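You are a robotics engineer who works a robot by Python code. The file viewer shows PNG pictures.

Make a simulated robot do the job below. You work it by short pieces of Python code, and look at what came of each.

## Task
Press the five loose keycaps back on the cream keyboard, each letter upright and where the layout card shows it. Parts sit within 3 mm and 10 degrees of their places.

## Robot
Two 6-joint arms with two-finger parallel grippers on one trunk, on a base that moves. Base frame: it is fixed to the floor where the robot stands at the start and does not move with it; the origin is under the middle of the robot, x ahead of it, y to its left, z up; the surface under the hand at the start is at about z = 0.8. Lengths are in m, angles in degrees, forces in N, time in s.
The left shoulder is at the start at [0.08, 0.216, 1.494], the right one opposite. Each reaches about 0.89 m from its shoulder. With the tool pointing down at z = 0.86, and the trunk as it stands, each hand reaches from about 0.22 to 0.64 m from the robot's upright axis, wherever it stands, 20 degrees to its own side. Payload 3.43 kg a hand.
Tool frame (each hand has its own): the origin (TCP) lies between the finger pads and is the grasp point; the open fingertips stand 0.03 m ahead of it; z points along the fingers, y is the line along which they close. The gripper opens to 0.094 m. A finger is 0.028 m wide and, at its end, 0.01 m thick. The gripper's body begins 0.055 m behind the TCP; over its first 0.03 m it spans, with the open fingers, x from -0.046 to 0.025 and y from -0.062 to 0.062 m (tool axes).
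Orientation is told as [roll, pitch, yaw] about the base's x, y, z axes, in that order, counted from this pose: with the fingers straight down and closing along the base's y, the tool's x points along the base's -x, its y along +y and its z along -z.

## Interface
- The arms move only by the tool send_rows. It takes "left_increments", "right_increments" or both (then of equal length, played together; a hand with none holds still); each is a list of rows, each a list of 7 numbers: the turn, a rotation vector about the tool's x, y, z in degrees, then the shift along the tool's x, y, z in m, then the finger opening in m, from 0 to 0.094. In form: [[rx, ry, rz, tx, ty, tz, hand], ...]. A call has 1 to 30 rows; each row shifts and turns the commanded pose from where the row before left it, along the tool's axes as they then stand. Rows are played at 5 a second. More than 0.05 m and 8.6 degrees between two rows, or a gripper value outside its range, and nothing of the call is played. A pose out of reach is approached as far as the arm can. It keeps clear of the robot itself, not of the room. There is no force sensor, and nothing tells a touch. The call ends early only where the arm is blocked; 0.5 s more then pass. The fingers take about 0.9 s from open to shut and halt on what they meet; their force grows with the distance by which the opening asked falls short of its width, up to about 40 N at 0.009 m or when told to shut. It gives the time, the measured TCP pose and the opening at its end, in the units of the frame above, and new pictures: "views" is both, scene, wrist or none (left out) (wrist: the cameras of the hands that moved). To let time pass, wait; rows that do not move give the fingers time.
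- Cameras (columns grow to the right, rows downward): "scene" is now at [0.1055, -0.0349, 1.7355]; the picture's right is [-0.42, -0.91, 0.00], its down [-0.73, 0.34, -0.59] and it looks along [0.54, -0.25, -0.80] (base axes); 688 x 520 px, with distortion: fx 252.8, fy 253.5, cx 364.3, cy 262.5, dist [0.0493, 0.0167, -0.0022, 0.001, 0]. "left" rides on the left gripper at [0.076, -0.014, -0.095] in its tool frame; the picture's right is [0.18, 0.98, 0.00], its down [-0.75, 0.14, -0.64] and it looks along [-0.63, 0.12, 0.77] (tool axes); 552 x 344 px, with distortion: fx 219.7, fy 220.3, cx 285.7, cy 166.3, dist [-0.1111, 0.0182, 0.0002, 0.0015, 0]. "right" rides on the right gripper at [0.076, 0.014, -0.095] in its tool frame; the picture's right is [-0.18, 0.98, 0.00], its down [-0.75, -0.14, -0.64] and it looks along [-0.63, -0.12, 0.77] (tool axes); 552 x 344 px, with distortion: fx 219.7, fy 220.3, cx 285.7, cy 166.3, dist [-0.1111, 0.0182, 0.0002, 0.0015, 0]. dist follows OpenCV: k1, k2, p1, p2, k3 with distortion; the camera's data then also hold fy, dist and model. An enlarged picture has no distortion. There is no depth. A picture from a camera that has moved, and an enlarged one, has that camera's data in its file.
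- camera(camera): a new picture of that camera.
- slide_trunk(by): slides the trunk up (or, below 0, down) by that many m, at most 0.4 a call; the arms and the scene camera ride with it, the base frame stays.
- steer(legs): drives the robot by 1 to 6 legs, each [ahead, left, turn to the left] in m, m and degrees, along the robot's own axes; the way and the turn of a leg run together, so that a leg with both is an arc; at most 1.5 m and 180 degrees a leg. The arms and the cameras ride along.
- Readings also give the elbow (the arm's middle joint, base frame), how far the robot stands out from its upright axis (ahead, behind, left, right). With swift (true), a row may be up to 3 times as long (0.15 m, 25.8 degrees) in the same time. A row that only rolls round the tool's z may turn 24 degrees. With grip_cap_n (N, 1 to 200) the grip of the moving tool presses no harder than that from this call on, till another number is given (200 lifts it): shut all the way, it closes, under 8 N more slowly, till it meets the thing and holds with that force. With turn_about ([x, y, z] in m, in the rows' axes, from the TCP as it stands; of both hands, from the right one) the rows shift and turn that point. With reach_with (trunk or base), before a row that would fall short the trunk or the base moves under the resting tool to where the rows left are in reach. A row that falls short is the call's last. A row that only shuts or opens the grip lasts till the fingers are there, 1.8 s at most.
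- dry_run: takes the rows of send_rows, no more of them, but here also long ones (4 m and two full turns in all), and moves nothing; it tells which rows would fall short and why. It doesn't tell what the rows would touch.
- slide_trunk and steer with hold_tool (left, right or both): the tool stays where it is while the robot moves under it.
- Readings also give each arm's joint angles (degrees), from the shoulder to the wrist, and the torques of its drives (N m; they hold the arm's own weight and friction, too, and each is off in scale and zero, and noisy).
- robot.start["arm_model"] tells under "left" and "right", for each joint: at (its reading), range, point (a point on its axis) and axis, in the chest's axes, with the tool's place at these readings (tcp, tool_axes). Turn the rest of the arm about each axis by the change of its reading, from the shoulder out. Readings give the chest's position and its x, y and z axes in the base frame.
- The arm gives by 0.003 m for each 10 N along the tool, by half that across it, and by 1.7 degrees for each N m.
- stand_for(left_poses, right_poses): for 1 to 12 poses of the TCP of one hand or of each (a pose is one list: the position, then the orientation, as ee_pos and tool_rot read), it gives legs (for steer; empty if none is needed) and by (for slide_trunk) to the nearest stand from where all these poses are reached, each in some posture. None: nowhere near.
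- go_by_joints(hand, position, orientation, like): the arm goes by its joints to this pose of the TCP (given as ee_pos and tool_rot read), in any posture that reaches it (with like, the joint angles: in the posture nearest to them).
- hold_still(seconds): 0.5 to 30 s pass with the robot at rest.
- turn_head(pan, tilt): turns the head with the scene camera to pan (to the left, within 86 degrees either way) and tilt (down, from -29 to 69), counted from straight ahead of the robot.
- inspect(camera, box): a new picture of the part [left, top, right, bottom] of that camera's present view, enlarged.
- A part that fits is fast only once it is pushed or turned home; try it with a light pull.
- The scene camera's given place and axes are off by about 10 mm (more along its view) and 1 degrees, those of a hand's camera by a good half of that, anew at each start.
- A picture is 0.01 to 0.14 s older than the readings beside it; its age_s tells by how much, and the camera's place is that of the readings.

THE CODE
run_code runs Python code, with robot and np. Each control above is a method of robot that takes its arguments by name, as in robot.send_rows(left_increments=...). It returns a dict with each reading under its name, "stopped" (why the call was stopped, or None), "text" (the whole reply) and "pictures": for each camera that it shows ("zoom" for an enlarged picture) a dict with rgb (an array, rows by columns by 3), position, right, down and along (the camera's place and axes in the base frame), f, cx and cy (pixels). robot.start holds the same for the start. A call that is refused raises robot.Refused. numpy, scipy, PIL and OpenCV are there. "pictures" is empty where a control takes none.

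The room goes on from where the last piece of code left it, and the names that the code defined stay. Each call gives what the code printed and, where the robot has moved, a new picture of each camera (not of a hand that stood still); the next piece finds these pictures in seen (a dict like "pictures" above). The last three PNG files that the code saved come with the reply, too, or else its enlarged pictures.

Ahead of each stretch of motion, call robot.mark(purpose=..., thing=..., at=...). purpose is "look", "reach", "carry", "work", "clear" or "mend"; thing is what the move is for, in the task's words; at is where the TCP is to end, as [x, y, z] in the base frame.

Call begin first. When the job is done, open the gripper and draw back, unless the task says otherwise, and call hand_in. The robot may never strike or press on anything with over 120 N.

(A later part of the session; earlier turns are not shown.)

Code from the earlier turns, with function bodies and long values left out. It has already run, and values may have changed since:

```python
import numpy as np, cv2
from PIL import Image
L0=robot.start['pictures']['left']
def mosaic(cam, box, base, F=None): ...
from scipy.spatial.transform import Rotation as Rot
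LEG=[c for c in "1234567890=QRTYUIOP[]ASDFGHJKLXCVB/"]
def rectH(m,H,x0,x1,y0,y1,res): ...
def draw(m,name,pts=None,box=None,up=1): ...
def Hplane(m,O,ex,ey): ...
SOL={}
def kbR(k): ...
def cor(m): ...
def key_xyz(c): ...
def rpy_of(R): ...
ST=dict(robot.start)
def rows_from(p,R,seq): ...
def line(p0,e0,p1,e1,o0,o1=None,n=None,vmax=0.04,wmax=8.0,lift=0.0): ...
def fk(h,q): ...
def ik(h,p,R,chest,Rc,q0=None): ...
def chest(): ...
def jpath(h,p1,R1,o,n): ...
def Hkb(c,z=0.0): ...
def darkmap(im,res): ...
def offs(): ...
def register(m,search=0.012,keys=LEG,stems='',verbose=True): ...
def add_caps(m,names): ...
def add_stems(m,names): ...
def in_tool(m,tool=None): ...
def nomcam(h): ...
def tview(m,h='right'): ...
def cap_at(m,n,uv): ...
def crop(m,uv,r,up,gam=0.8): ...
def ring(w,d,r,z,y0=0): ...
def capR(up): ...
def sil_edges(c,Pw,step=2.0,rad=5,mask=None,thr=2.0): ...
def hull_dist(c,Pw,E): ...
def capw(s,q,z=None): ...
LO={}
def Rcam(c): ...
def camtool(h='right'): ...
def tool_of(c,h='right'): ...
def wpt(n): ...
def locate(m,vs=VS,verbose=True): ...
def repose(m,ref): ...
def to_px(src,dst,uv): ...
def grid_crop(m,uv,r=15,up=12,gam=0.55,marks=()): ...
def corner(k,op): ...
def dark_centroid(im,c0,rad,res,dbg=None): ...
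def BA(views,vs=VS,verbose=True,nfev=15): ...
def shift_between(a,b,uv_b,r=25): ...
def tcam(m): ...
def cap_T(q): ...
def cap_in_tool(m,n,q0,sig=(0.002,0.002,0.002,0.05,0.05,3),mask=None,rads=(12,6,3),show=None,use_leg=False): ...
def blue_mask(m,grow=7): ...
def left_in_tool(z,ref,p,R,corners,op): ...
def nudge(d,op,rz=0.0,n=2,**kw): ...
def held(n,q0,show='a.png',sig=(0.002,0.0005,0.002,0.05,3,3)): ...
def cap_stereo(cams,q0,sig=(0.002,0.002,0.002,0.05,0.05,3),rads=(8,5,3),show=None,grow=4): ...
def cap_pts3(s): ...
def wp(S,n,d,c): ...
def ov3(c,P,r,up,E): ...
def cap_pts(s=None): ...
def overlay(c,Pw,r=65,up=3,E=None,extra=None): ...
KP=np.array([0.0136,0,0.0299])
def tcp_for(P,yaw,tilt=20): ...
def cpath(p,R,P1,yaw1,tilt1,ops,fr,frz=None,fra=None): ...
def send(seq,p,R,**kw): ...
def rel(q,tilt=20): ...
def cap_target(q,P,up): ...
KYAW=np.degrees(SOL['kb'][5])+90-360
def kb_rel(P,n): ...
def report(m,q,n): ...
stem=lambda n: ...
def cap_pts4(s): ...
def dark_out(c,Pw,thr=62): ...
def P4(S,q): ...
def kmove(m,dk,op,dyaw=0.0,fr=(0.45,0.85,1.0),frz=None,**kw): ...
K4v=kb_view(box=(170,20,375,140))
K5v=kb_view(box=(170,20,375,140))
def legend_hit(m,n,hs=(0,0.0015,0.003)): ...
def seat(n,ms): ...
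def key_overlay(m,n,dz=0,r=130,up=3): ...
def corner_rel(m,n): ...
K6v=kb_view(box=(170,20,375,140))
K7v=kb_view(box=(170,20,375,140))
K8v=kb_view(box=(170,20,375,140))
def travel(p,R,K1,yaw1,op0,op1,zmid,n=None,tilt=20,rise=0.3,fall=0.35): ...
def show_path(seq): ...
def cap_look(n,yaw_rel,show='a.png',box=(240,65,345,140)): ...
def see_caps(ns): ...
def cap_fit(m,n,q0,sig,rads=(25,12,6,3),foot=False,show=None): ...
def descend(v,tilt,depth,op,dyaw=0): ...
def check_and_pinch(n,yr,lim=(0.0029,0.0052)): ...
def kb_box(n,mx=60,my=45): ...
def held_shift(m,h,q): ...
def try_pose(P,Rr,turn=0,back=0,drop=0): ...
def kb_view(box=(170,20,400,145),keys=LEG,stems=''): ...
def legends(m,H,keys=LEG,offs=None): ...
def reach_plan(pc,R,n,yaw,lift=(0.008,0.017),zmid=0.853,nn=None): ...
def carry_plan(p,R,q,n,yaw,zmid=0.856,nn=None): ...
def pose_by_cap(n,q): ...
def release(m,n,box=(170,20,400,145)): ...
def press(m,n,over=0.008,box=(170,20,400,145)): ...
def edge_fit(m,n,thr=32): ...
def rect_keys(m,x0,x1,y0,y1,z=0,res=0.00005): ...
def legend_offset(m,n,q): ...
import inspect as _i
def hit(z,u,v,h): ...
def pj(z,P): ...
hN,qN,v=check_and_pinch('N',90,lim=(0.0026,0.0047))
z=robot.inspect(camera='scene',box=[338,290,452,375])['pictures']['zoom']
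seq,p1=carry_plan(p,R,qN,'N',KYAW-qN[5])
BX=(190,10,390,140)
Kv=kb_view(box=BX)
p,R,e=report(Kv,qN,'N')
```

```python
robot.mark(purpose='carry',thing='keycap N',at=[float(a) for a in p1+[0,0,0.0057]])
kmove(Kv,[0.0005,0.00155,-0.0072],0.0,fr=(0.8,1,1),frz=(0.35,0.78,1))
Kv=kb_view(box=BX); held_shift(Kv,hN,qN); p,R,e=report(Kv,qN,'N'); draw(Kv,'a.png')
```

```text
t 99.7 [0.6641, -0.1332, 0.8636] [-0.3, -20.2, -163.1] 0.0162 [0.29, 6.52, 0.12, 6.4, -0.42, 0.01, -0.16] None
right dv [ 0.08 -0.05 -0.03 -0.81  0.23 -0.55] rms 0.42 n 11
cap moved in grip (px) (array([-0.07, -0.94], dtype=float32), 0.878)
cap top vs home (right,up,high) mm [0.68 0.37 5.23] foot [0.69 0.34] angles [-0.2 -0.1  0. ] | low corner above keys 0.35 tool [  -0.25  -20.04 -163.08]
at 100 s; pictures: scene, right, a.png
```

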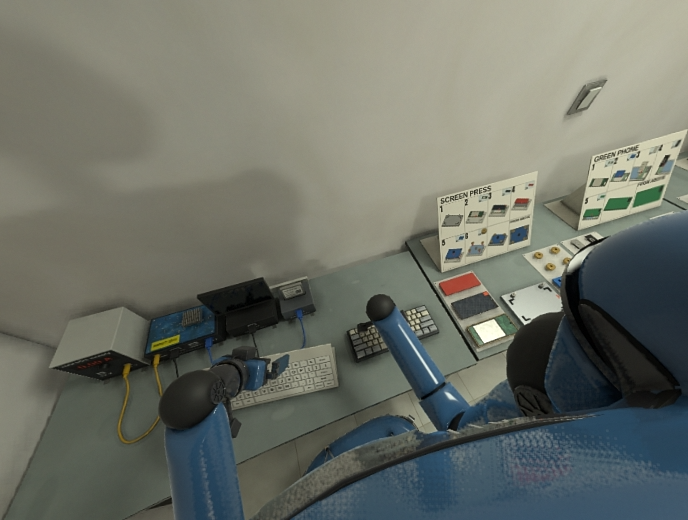

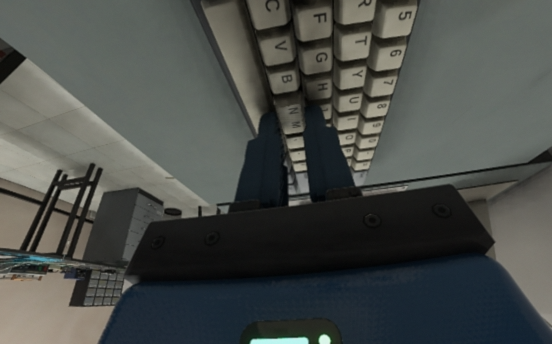

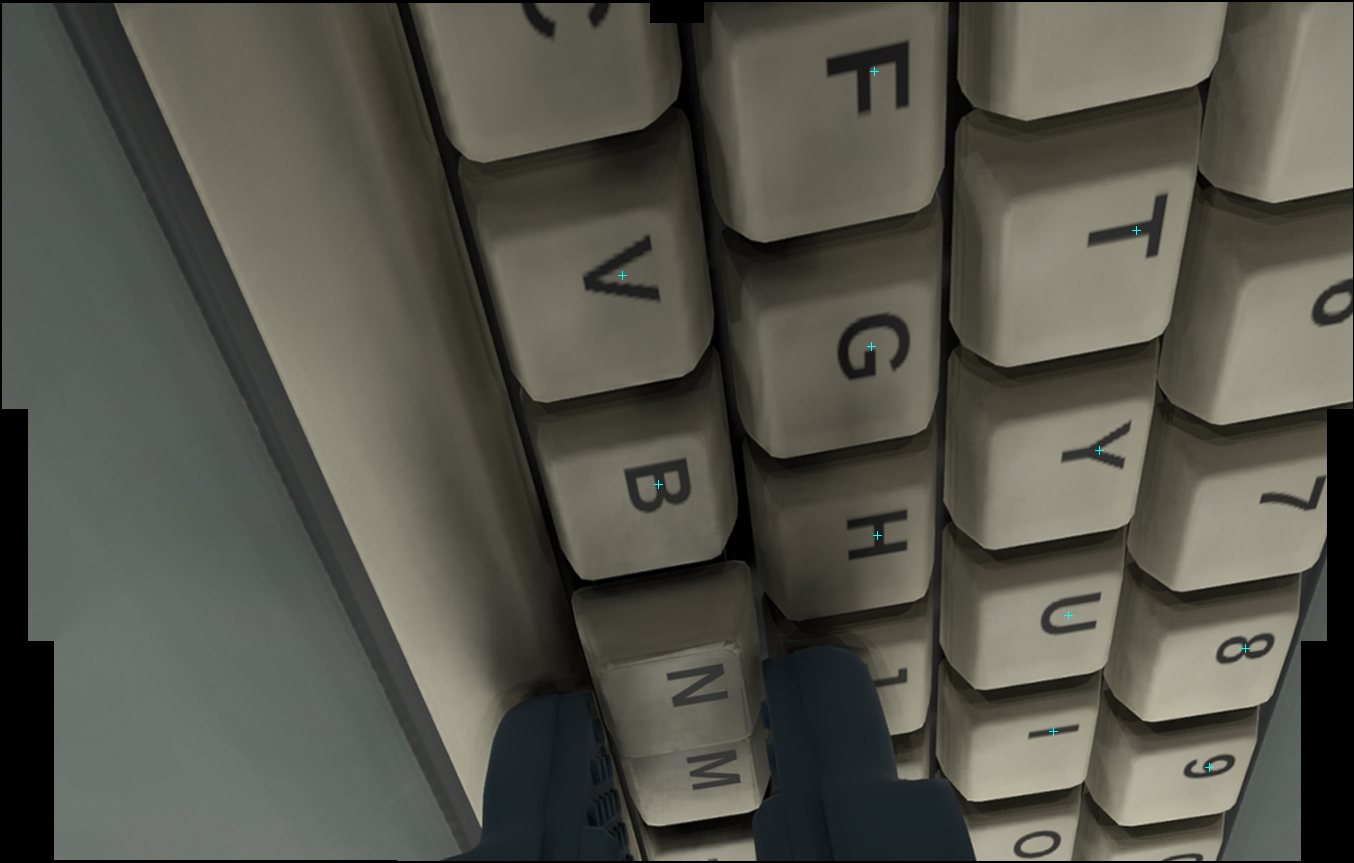

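```python
kmove(Kv,[-0.0007,-0.0003,0.0002],0.0,fr=(1,))
Kv=kb_view(box=BX); held_shift(Kv,hN,qN); p,R,e=report(Kv,qN,'N'); seat('M',[Kv])
```

```text
t 100.2 [0.663, -0.133, 0.8643] [-0.3, -20.2, -163.1] 0.0162 [-0.26, 6.1, 0.21, 6.46, -0.49, -0.09, -0.11] None
right dv [ 0.04 -0.05 -0.21 -1.02  0.24  0.84] rms 0.39 n 12
cap moved in grip (px) (array([-0.1 , -0.93], dtype=float32), 0.879)
cap top vs home (right,up,high) mm [ 0.49 -0.35  5.92] foot [ 0.5  -0.38] angles [-0.2 -0.1  0.1] | low corner above keys 1.05 tool [  -0.23  -20.05 -163.07]
M if centred: off (right,up,high) [-0.   -0.03  0.22]  if level: [ 0.25 -0.04]
at 100 s; pictures: scene, 594_zoom.png, 595_zoom.png, 596_zoom.png
```

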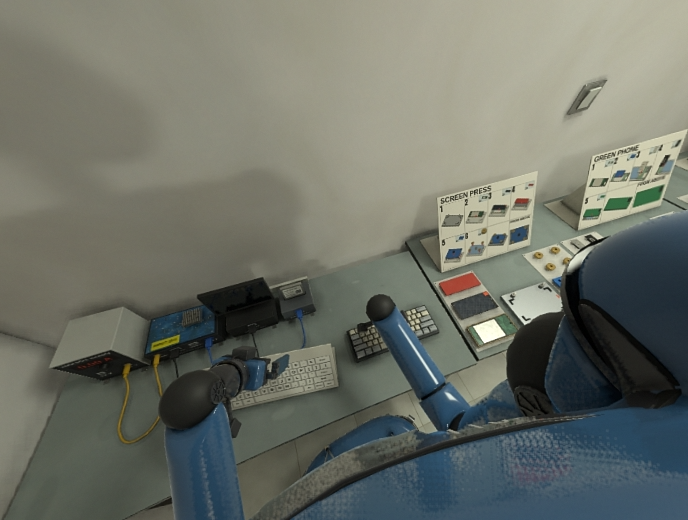

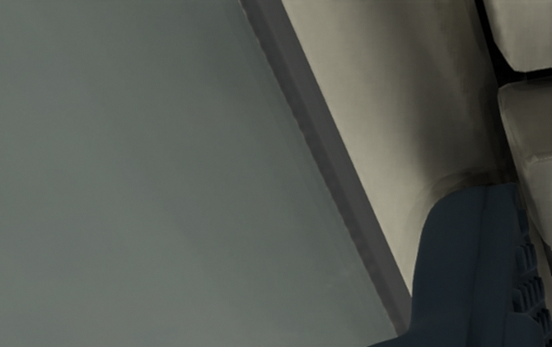

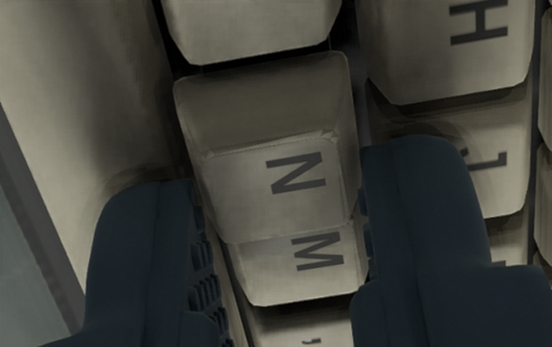

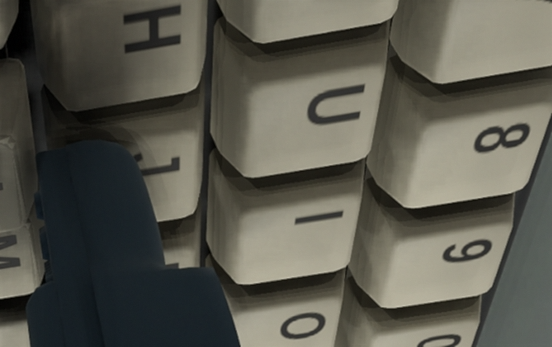

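```python
Kv=release(Kv,'N',box=BX)
seat('M',[Kv])
draw(Kv,'b.png')
```

```text
102.3 [0.6639, -0.1328, 0.8701] 0.0193
right dv [ 0.06 -0.08 -0.   -0.7  -0.39  0.37] rms 0.3 n 13
N if centred: off (right,up,high) [ 0.01  0.17 -0.16]  if level: [-0.13  0.18]
M if centred: off (right,up,high) [-0.   -0.02  0.17]  if level: [ 0.19 -0.03]
at 102 s; pictures: scene, right, a.png, b.png
```

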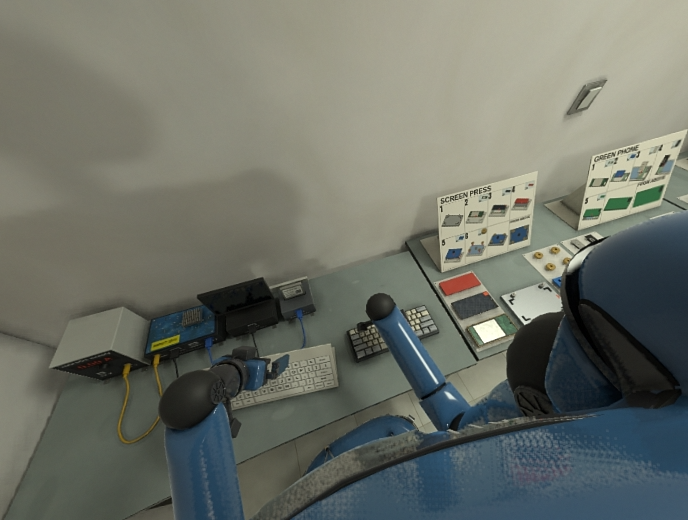

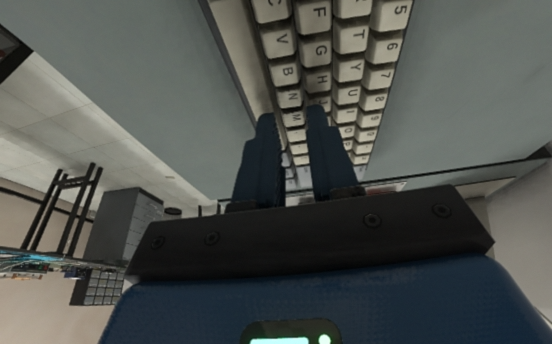

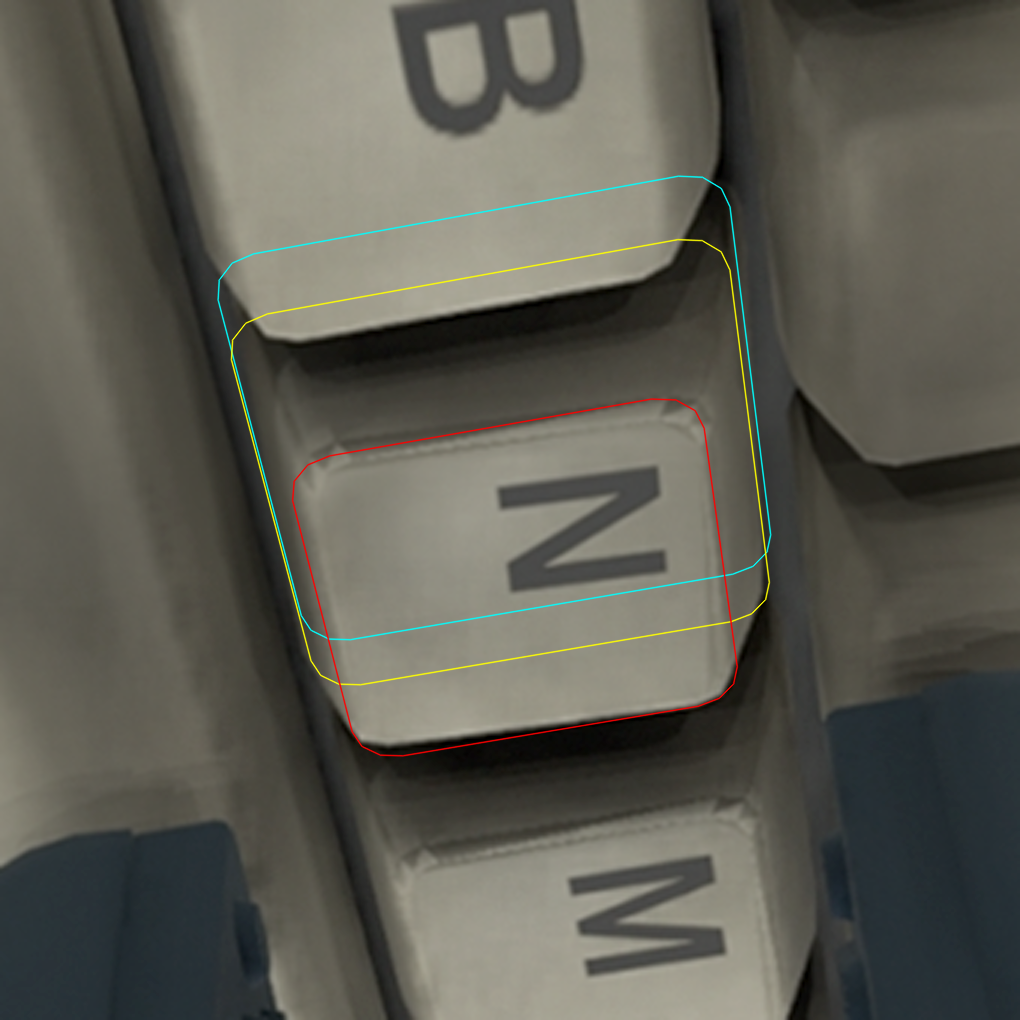

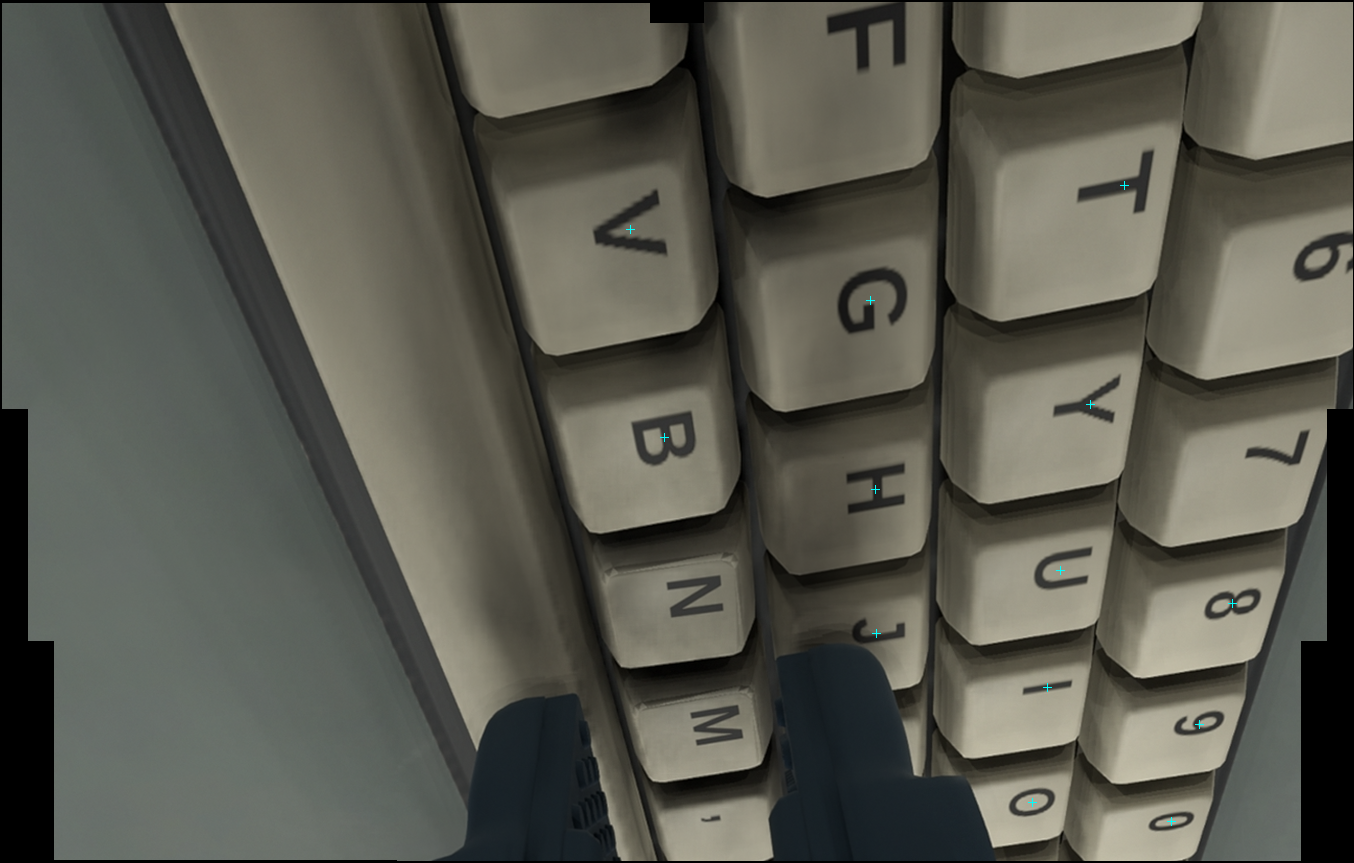

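```python
KvN0=Kv
Kv,pc,Rc_=press(Kv,'N',box=BX)
draw(Kv,'b.png')
```

```text
low corner vs key centre [ 0.52 -0.57  7.67]
t 104.2 [0.6657, -0.1324, 0.8628] [0.1, -20.3, -163.2] 0.0001 [-1.23, 2.55, 0.19, 1.7, 1.94, 0.45, -0.12] None
right dv [-0.01 -0.13 -0.07 -0.06 -0.43  0.02] rms 0.44 n 13
low corner vs key centre [-0.37  0.17 -0.51]
at 104 s; pictures: scene, right, a.png, b.png
```

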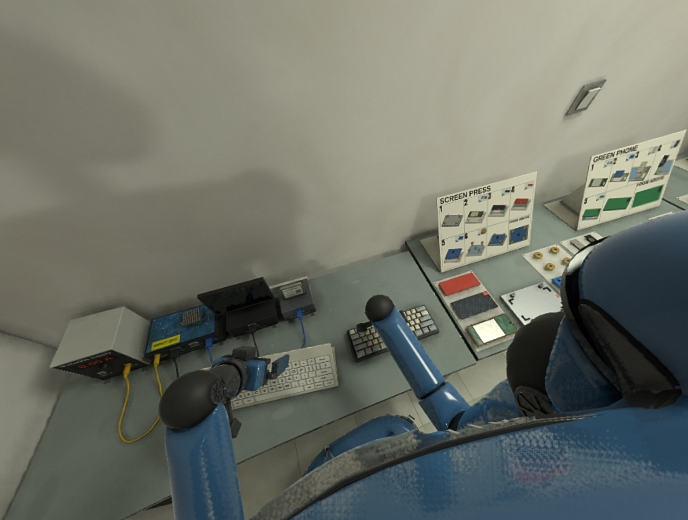

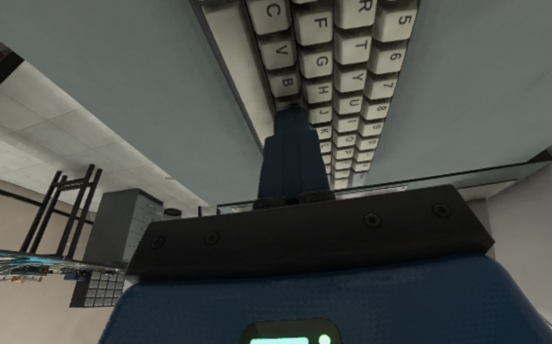

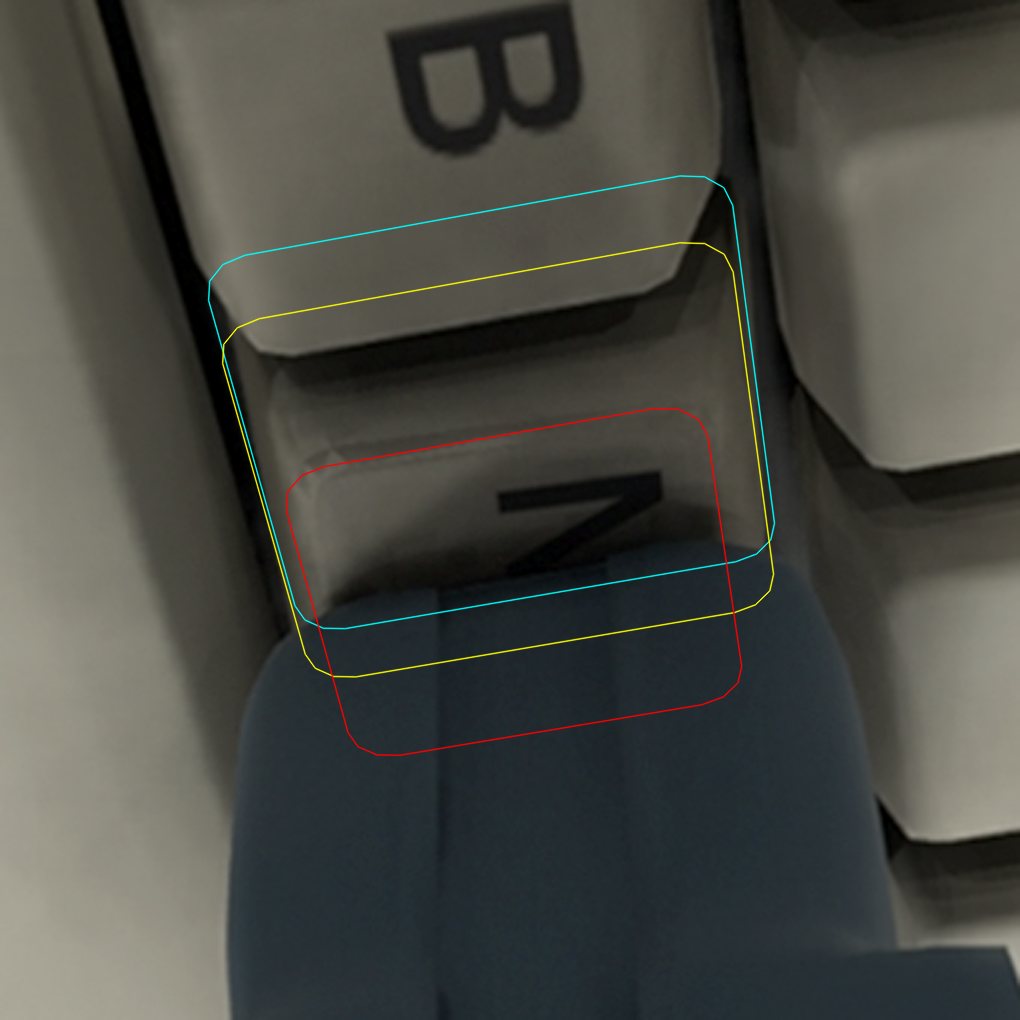

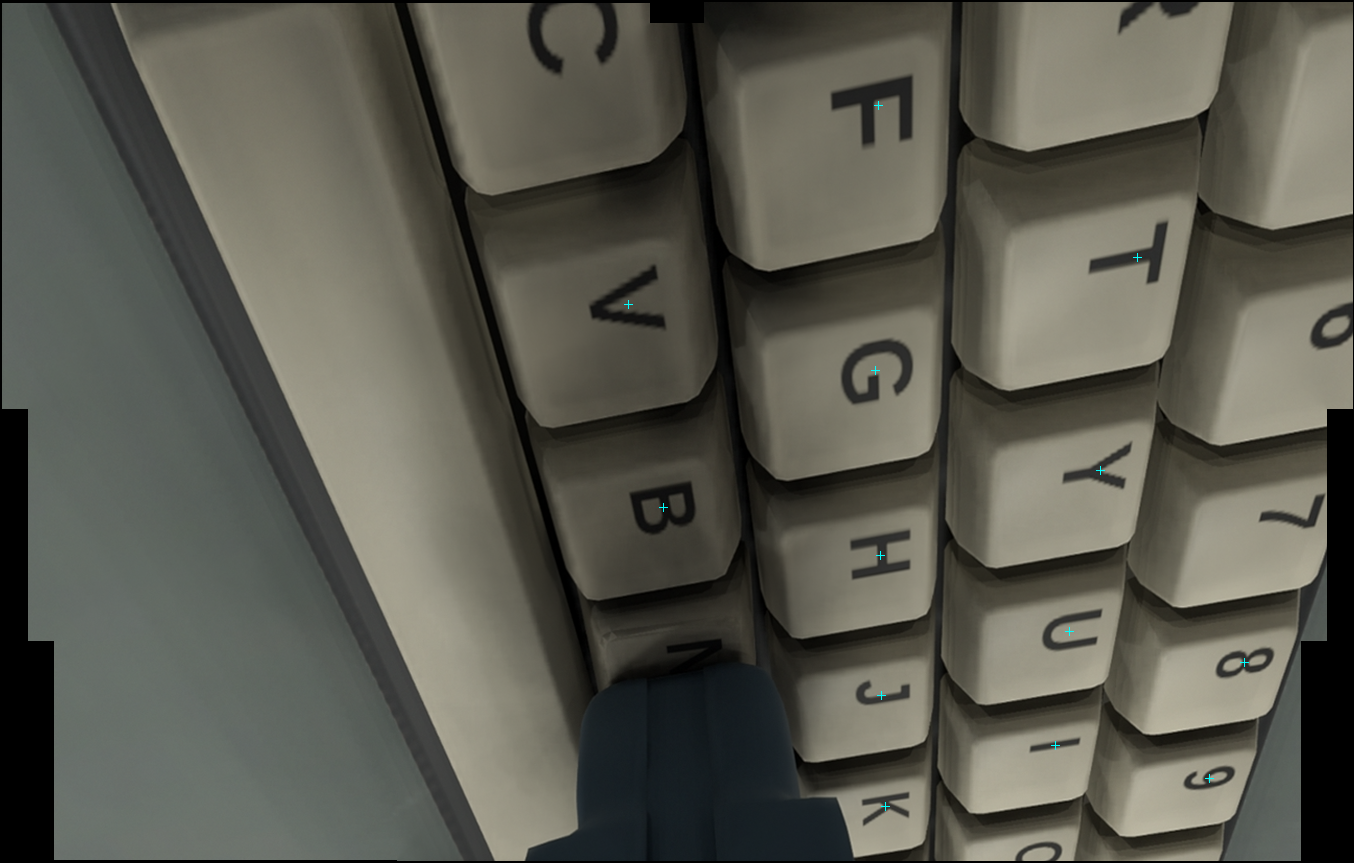

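```python
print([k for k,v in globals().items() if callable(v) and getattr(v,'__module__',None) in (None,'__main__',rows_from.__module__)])
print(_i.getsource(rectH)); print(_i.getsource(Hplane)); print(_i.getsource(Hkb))
def rect_key(m,n,w=0.03,h=0.012,res=0.00005):
    Rk=kbR(SOL['kb']); H=Hplane(cor(m),key_xyz(n),Rk[:,0],Rk[:,1]); return rectH(cor(m),H,-w,w+1e-9,-h,h+1e-9,res)
a=rect_key(KvN0,'N'); b=rect_key(Kv,'N')
im=np.vstack([a,b]); im=np.clip(im.astype(float)*1.5,0,255).astype(np.uint8)
for x in range(0,im.shape[1],100): cv2.line(im,(x,0),(x,im.shape[0]),(0,255,255),1)
Image.fromarray(im).save('a.png')
```

```text
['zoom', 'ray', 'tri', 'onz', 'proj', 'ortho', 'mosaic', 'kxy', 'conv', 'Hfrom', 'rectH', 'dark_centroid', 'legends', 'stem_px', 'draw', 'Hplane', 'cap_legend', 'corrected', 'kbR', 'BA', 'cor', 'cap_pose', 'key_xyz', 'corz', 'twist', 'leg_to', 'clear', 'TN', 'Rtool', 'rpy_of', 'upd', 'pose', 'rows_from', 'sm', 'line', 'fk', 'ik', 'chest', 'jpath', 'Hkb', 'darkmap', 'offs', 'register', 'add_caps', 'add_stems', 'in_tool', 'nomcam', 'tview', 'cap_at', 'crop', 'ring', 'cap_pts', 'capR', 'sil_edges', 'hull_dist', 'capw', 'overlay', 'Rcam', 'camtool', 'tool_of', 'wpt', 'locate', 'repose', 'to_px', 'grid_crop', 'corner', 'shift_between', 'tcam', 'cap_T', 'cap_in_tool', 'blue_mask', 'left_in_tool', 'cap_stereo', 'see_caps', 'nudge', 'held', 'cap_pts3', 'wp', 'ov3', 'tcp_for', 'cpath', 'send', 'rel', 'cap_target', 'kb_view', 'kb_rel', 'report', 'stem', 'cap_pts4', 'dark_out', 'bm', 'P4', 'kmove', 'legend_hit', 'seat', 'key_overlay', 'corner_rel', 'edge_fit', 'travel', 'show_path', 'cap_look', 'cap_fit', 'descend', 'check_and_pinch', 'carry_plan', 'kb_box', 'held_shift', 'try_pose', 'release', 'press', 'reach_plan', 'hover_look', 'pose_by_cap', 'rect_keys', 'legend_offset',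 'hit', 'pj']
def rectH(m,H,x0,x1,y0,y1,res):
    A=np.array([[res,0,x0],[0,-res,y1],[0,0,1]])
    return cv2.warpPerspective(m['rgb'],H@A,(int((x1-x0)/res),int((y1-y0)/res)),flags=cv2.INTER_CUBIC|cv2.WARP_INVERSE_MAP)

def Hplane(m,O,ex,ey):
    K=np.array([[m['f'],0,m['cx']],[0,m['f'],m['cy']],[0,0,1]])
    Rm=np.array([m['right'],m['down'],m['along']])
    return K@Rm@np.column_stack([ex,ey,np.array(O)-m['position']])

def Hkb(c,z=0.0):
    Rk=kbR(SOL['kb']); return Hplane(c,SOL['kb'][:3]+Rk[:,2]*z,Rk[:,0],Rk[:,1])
at 104 s; pictures: a.png
```

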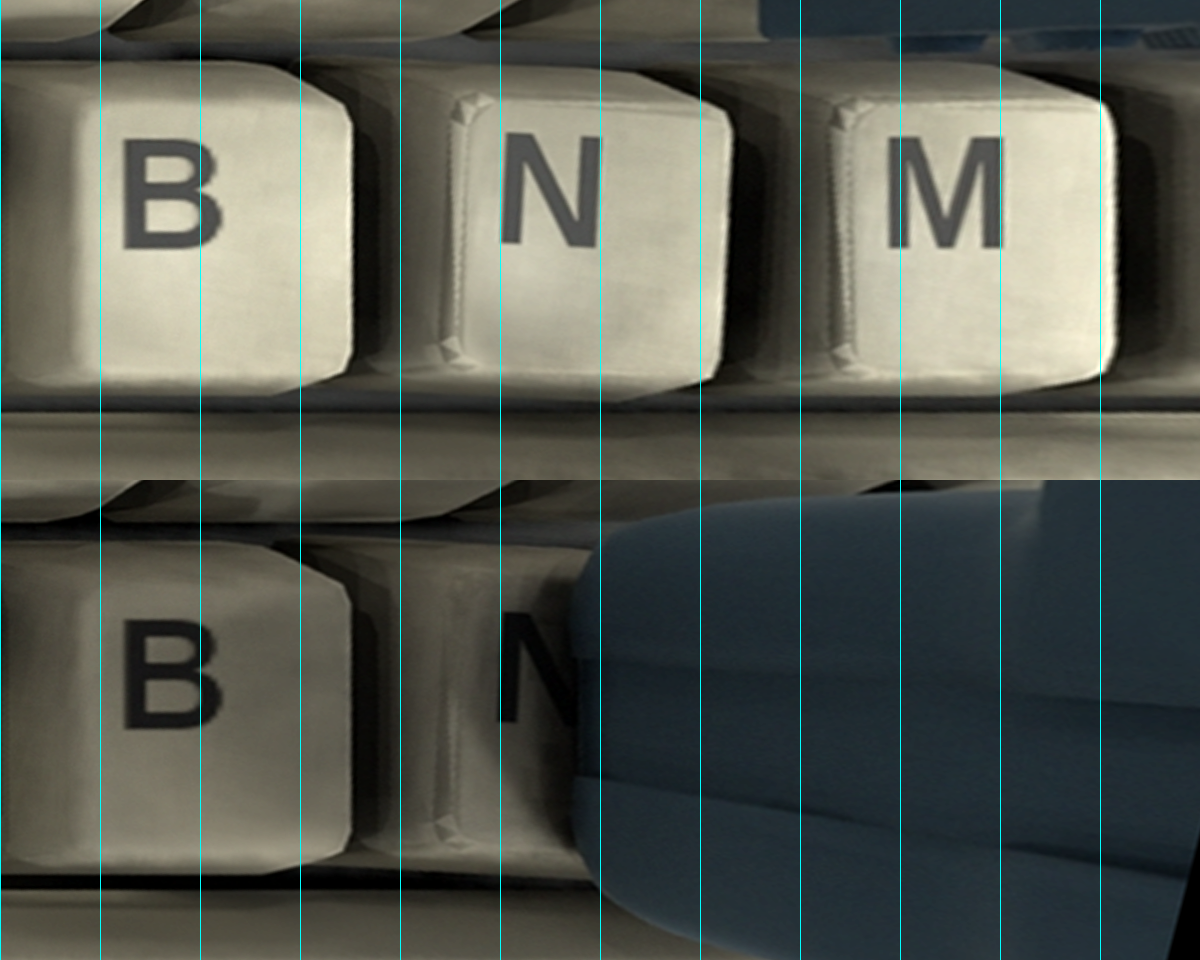

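```python
am=robot.start['arm_model']['right']
def jac():
    qd=np.array(ST['right_joint angles'])-np.array(am['at']); Rr=np.eye(3); t=np.zeros(3); ax=[]; pt=[]
    for a,p0,d in zip(am['axis'],am['point'],qd):
        a=Rr@np.array(a); p0=Rr@np.array(p0)+t; ax.append(a); pt.append(p0)
        if np.linalg.norm(a)>0.5:
            Q=Rot.from_rotvec(a/np.linalg.norm(a)*np.radians(d)).as_matrix(); Rr=Q@Rr; t=Q@(t-p0)+p0
    tcp=Rr@np.array(am['tcp'])+t; Rt=Rr@np.array(am['tool_axes']).T; K=tcp+Rt@KP
    C=np.array(ST['chest axes']).T
    return np.array([C@np.cross(a,K-p0) for a,p0 in zip(ax,pt)])
J=jac(); print(np.round(J,3))
free=np.array([-0.0,6.2,0.15,6.5,-0.47,-0.03,-0.13])
def force(free=free):
    J=jac(); dt=np.array(ST['right_joint torques'])-free; F=np.linalg.lstsq(J,dt,rcond=None)[0]; print('force on the keys',np.round(F,1),'resid',np.round(J@F-dt,2)); return F
force()
```

```text
[[-0.278 -0.069  0.   ]
 [ 0.271 -0.519  0.279]
 [ 0.     0.     0.   ]
 [ 0.103 -0.197  0.308]
 [ 0.201  0.095 -0.067]
 [ 0.096 -0.214 -0.008]
 [ 0.004 -0.013  0.   ]]
force on the keys [  5.    0.5 -17. ] resid [-0.18 -0.02 -0.04 -0.03 -0.23  0.03  0.  ]
at 104 s; pictures: none, as the robot has not moved
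```

```python
seq=[(pc+[0,0,z],Rc_,0.0) for z in (0.008,0.015,0.018)]
robot.mark(purpose='clear',thing='keycap N',at=[float(a) for a in seq[-1][0]])
send(seq,pc,Rc_); pc=seq[-1][0]
KvN1=Kv
Kv=kb_view(box=BX); seat('N',[Kv]); seat('M',[Kv]); corner_rel(Kv,'N')
im=np.vstack([rect_key(KvN0,'N'),rect_key(Kv,'N')]); im=np.clip(im.astype(float)*1.5,0,255).astype(np.uint8)
for x in range(0,im.shape[1],100): cv2.line(im,(x,0),(x,im.shape[0]),(0,255,255),1)
Image.fromarray(im).save('a.png')
```

```text
t 105.1 [0.6653, -0.1325, 0.8739] [-0.1, -20.0, -163.0] 0.0001 [-0.31, 6.21, 0.23, 6.23, -0.55, -0.04, -0.1] None
right dv [ 0.05 -0.07 -0.12 -0.51  0.03  0.54] rms 0.31 n 16
N if centred: off (right,up,high) [0.01 0.16 0.08]  if level: [0.08 0.16]
low corner vs key centre [-1.01 -1.03 11.19]
at 105 s; pictures: scene, right, a.png
```

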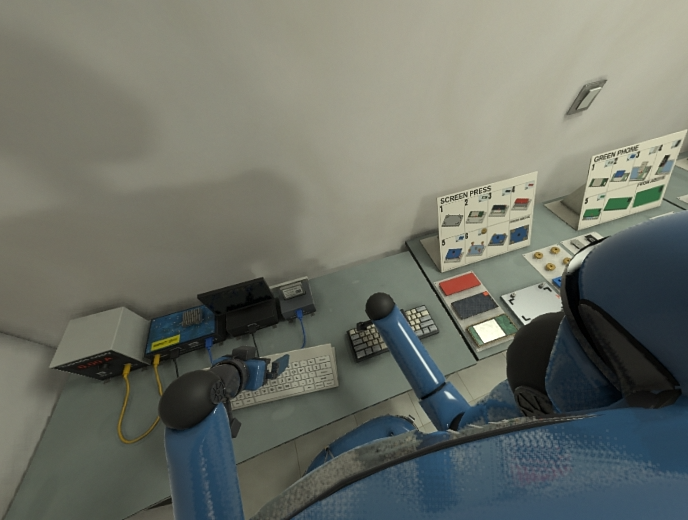

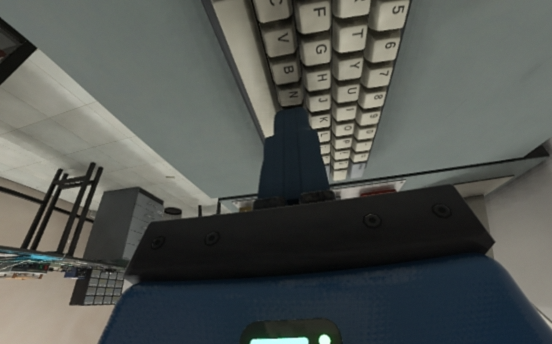

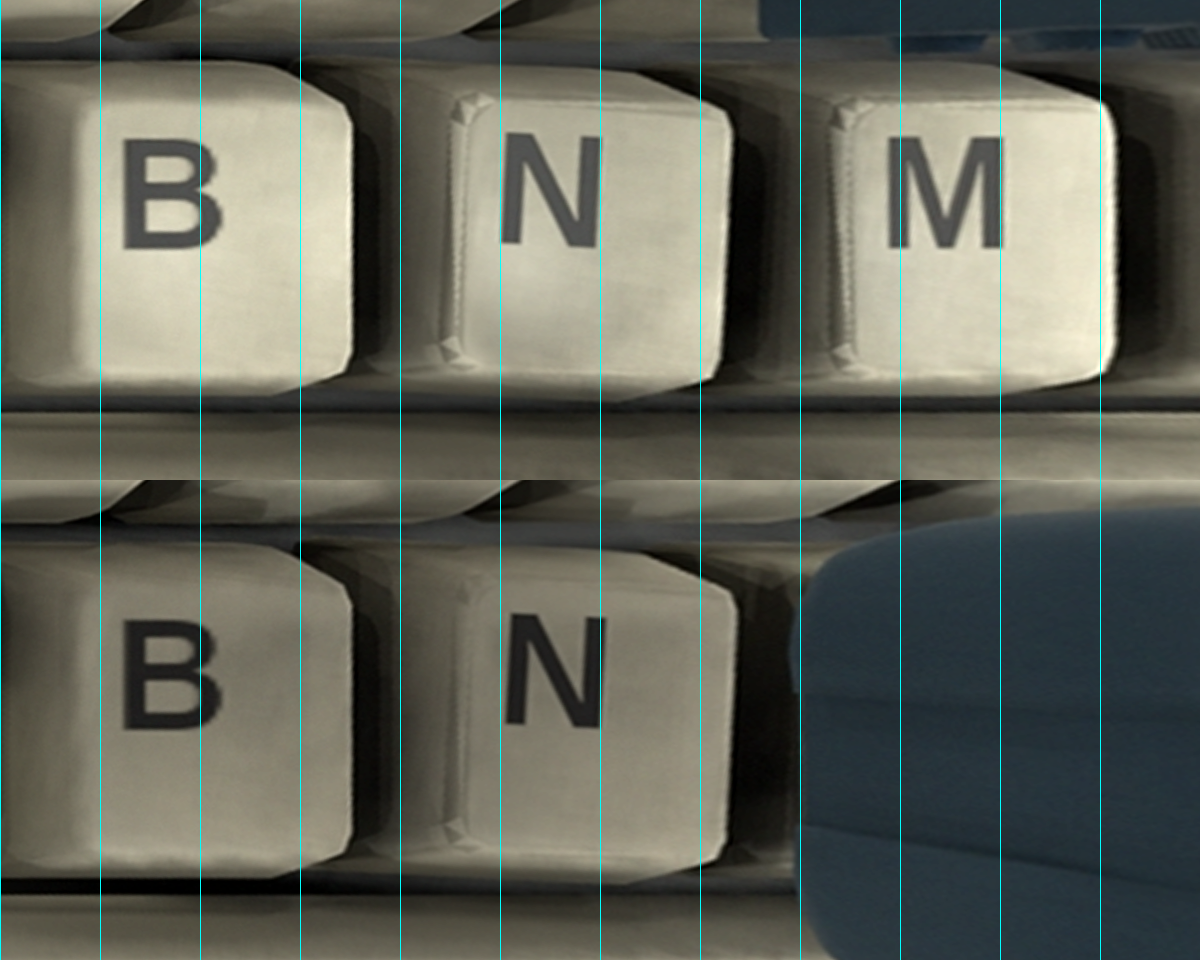

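```python
for k,v in list(globals().items()):
    if isinstance(v,dict) and 'rgb' in v and 'obs' in v:
        try:
            p_,R_=tool_of(cor(v)); print(k,np.round(p_+R_@KP,4),np.round(rpy_of(R_),1),v['rgb'].shape,len(v['obs']))
        except Exception as ex: print(k,'-',ex)
import os; print(len(os.listdir('.')),sorted(os.listdir('.'))[:10])
print({n:key_xyz(n) for n in 'WEZNM'})
```

```text
MS0 [ 0.208  -0.0792  1.6424] [  38.3   74.1 -166. ] (538, 841, 3) 45
ML0 [ 0.5934 -0.004   1.1265] [ 0.1 -0.1 21.5] (1090, 1764, 3) 38
MR0 [ 0.4649 -0.415   0.9933] [ 0. -0.  0.] (1033, 1536, 3) 17
c [ 0.6426 -0.1417  0.8343] [  0.2 -20.1 -74.2] (830, 1542, 3) 8
ML1 [0.3769 0.1274 1.0878] [-11.9 -28.1  -7.6] (916, 1020, 3) 31
MS1 [0.8002 0.0808 1.6429] [ 38.4  74.1 133.5] (739, 689, 3) 36
MR1 [ 0.6322 -0.31    0.9935] [  0.1  -0.1 -60.6] (509, 966, 3) 3
ML2 [1.062  0.0319 1.0872] [-11.9 -28.  -68. ] (904, 1494, 3) 39
MR2 [ 0.634  -0.3113  0.914 ] [  0.   -0.  -60.6] (778, 1337, 3) 3
ML3 [1.0638 0.0313 1.0073] [-11.9 -28.  -67.9] (834, 1561, 3) 34
MR3 [ 0.6512 -0.3334  0.8221] [ -0.    0.  -97.3] (1022, 1488, 3) 2
ML5 [1.0638 0.0319 1.0067] [-11.9 -28.  -68. ] (831, 1184, 3) 35
v5 [ 0.6505 -0.3325  0.8083] [ -0.2  -0.  -97.5] (353, 562, 3) 2
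v6 [ 0.6505 -0.3331  0.8055] [ -0.   -0.  -97.6] (353, 560, 3) 1
K1v [ 0.7613 -0.1436  0.8409] [ -0.3 -20.2 -73.8] (1244, 1944, 3) 22
ML6 [1.0636 0.0318 1.0065] [-11.9 -28.  -68. ] (661, 1179, 3) 26
clK [ 0.0383  0.3465 -0.1614] [170.5   8.  174.7] (661, 1179, 3) 26
K2v [ 0.764  -0.1446  0.8344] [ -0.2 -20.2 -73.3] (751, 1130, 3) 10
K3v [ 0.7628 -0.1437  0.8319] [ -0.3 -20.3 -73.3] (751, 1130, 3) 7
K4v [ 0.7628 -0.1439  0.8302] [ -0.3 -20.2 -73.4] (799, 1371, 3) 14
K5v [ 0.7634 -0.1434  0.8383] [ -0.3 -20.2 -73.4] (799, 1371, 3) 15
ML7 [1.0638 0.0316 1.0065] [-11.9 -27.9 -68. ] (522, 961, 3) 26
K6v [ 0.7628 -0.1439  0.83  ] [ -0.3 -20.5 -73.4] (799, 1371, 3) 13
K7v [ 0.7628 -0.144   0.8299] [ -0.3 -20.5 -73.3] (799, 1371, 3) 13
K8v [ 0.7635 -0.1442  0.8416] [ -0.3 -20.2 -73.3] (799, 1371, 3) 16
vv [ 0.7935 -0.3695  0.8056] [  0.2 -19.7 -77.9] (354, 563, 3) 2
Kv [ 0.6666 -0.1314  0.8415] [  -0.2  -20.  -163. ] (863, 1354, 3) 16
KvN0 [ 0.6653 -0.1323  0.838 ] [  -0.3  -20.  -163. ] (863, 1354, 3) 13
KvN1 [ 0.6664 -0.1327  0.8298] [   0.   -20.3 -163.2] (863, 1354, 3) 13
15 ['.link', '.mark', '.new', '.shown', 'B.png', 'H.png', 'a.png', 'b.png', 'c.png', 'now.json']
{'W': array([ 0.7635, -0.1442,  0.8303]), 'E': array([ 0.7452, -0.1495,  0.8303]), 'Z': array([ 0.7575, -0.1062,  0.8303]), 'N': array([ 0.666 , -0.1327,  0.8303]), 'M': array([ 0.6477, -0.138 ,  0.8303])}
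at 105 s; pictures: none, as the robot has not moved
```

```python
ims=[rect_key(v_,'W',w=0.012,h=0.012) for v_ in (K4v,K5v,K6v,K7v,K8v)]
ims.append(np.zeros_like(ims[0]))
ims=[np.clip(i.astype(float)*1.6,0,255).astype(np.uint8) for i in ims]
for i in ims:
    for x in range(40,480,100): cv2.line(i,(x,0),(x,480),(0,255,255),1); cv2.line(i,(0,x),(480,x),(0,255,255),1)
Image.fromarray(np.vstack([np.hstack(ims[:3]),np.hstack(ims[3:])])).save('a.png')
for v_ in (K5v,K8v): seat('W',[v_])
```

```text
W if centred: off (right,up,high) [-0.35  0.02 -0.25]  if level: [-0.37 -0.22]
W if centred: off (right,up,high) [-0.18  0.01 -0.02]  if level: [-0.18 -0.  ]
at 105 s; pictures: a.png
```

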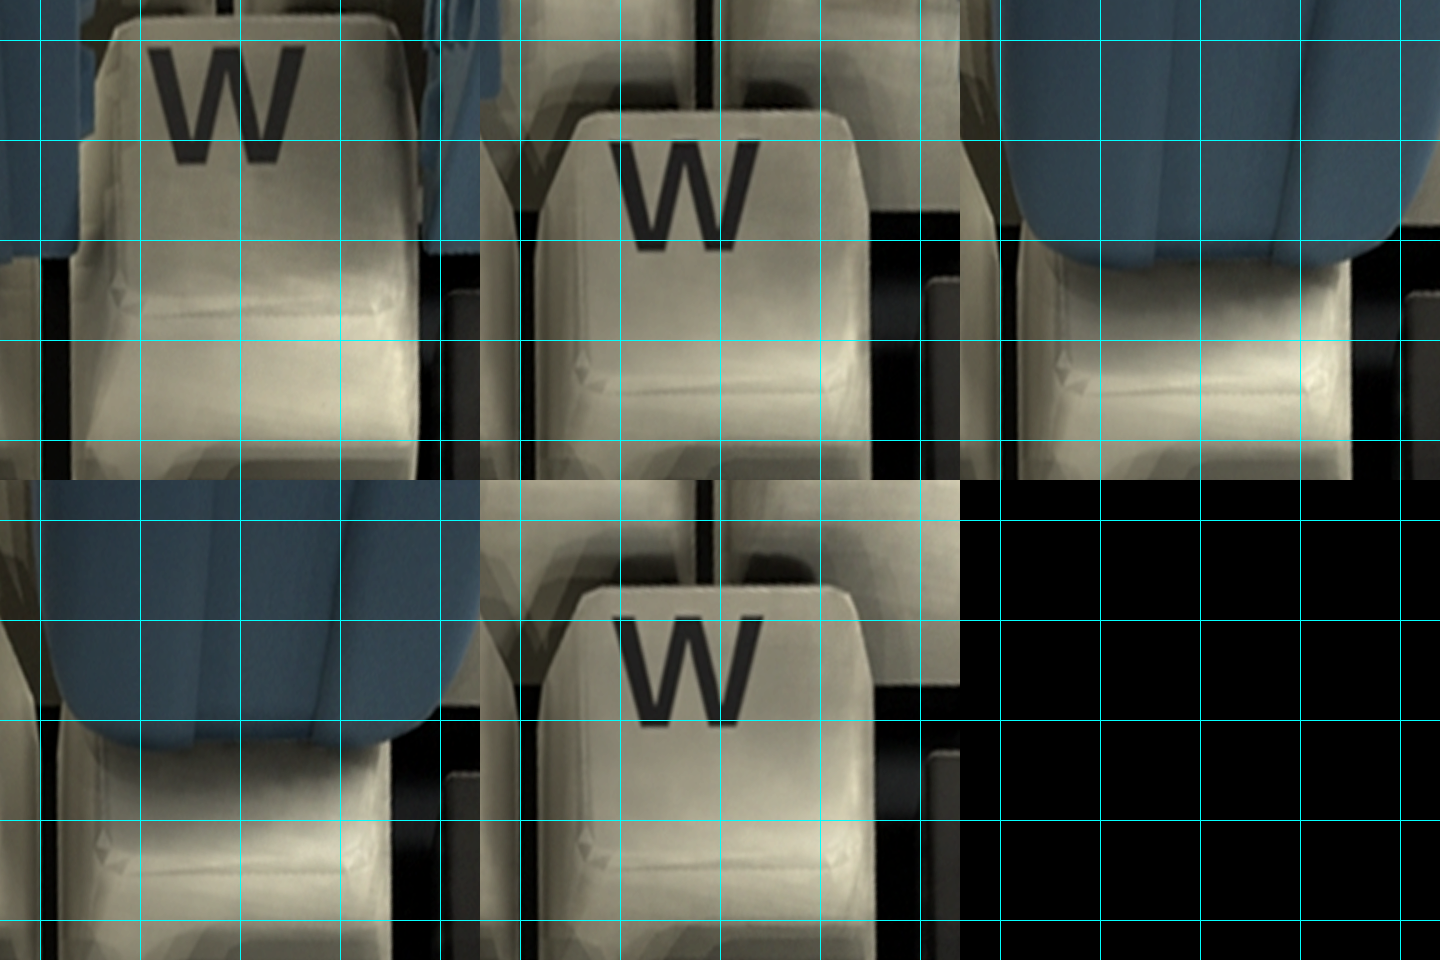

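```python
z=robot.camera(camera='left')['pictures']['left']
Image.fromarray(z['rgb']).resize((1104,688),Image.BICUBIC).save('a.png'); print(z['position'],z['along'])
```

```text
[1.028  0.108  1.0843] [-0.0378 -0.9375 -0.346 ]
at 105 s; pictures: a.png
```

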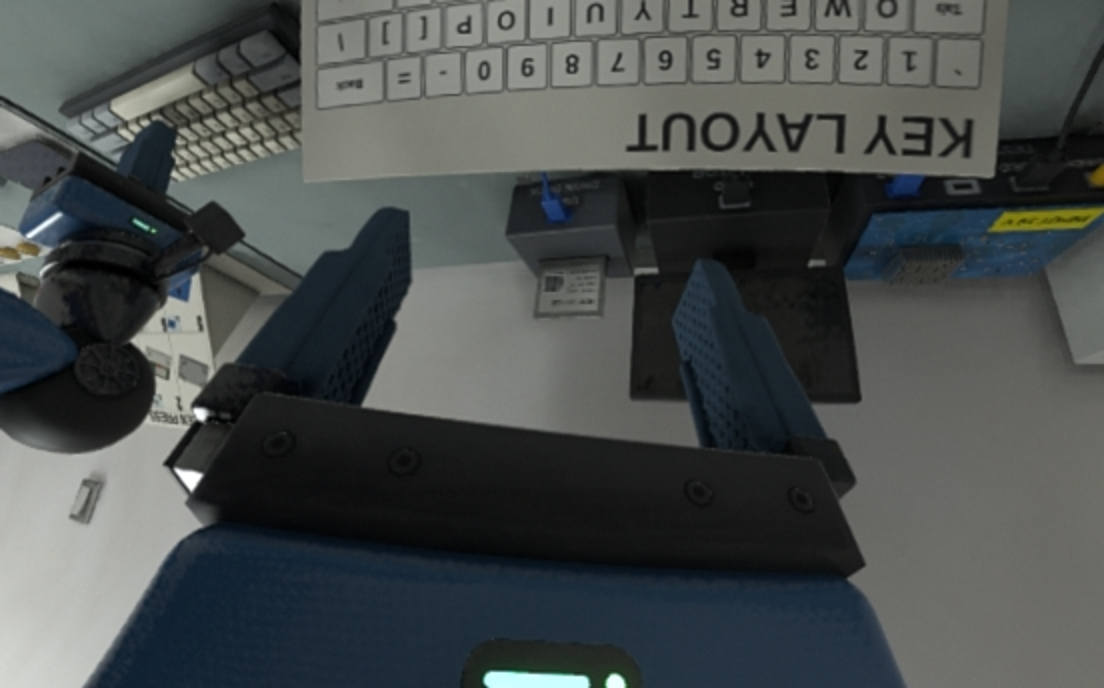

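```python
mL=mosaic('left',[70,18,160,76],L0)
register(mL,0.008,LEG,verbose=True); locate(mL,vs=(np.radians(0.1),0.0015))
draw(mL,'a.png',up=2)
im=rect_key(mL,'S',w=0.055,h=0.036,res=0.00008); Image.fromarray(np.clip(im.astype(float)*1.4,0,255).astype(np.uint8)).save('b.png')
```

```text
left shift [ 1.3 -0.1] found 34QRTYUIOASDFGHJKXCVB
left dv [ 0.06 -0.12 -0.02 -0.51 -0.98  0.01] rms 0.42 n 21
at 105 s; pictures: a.png, b.png
```

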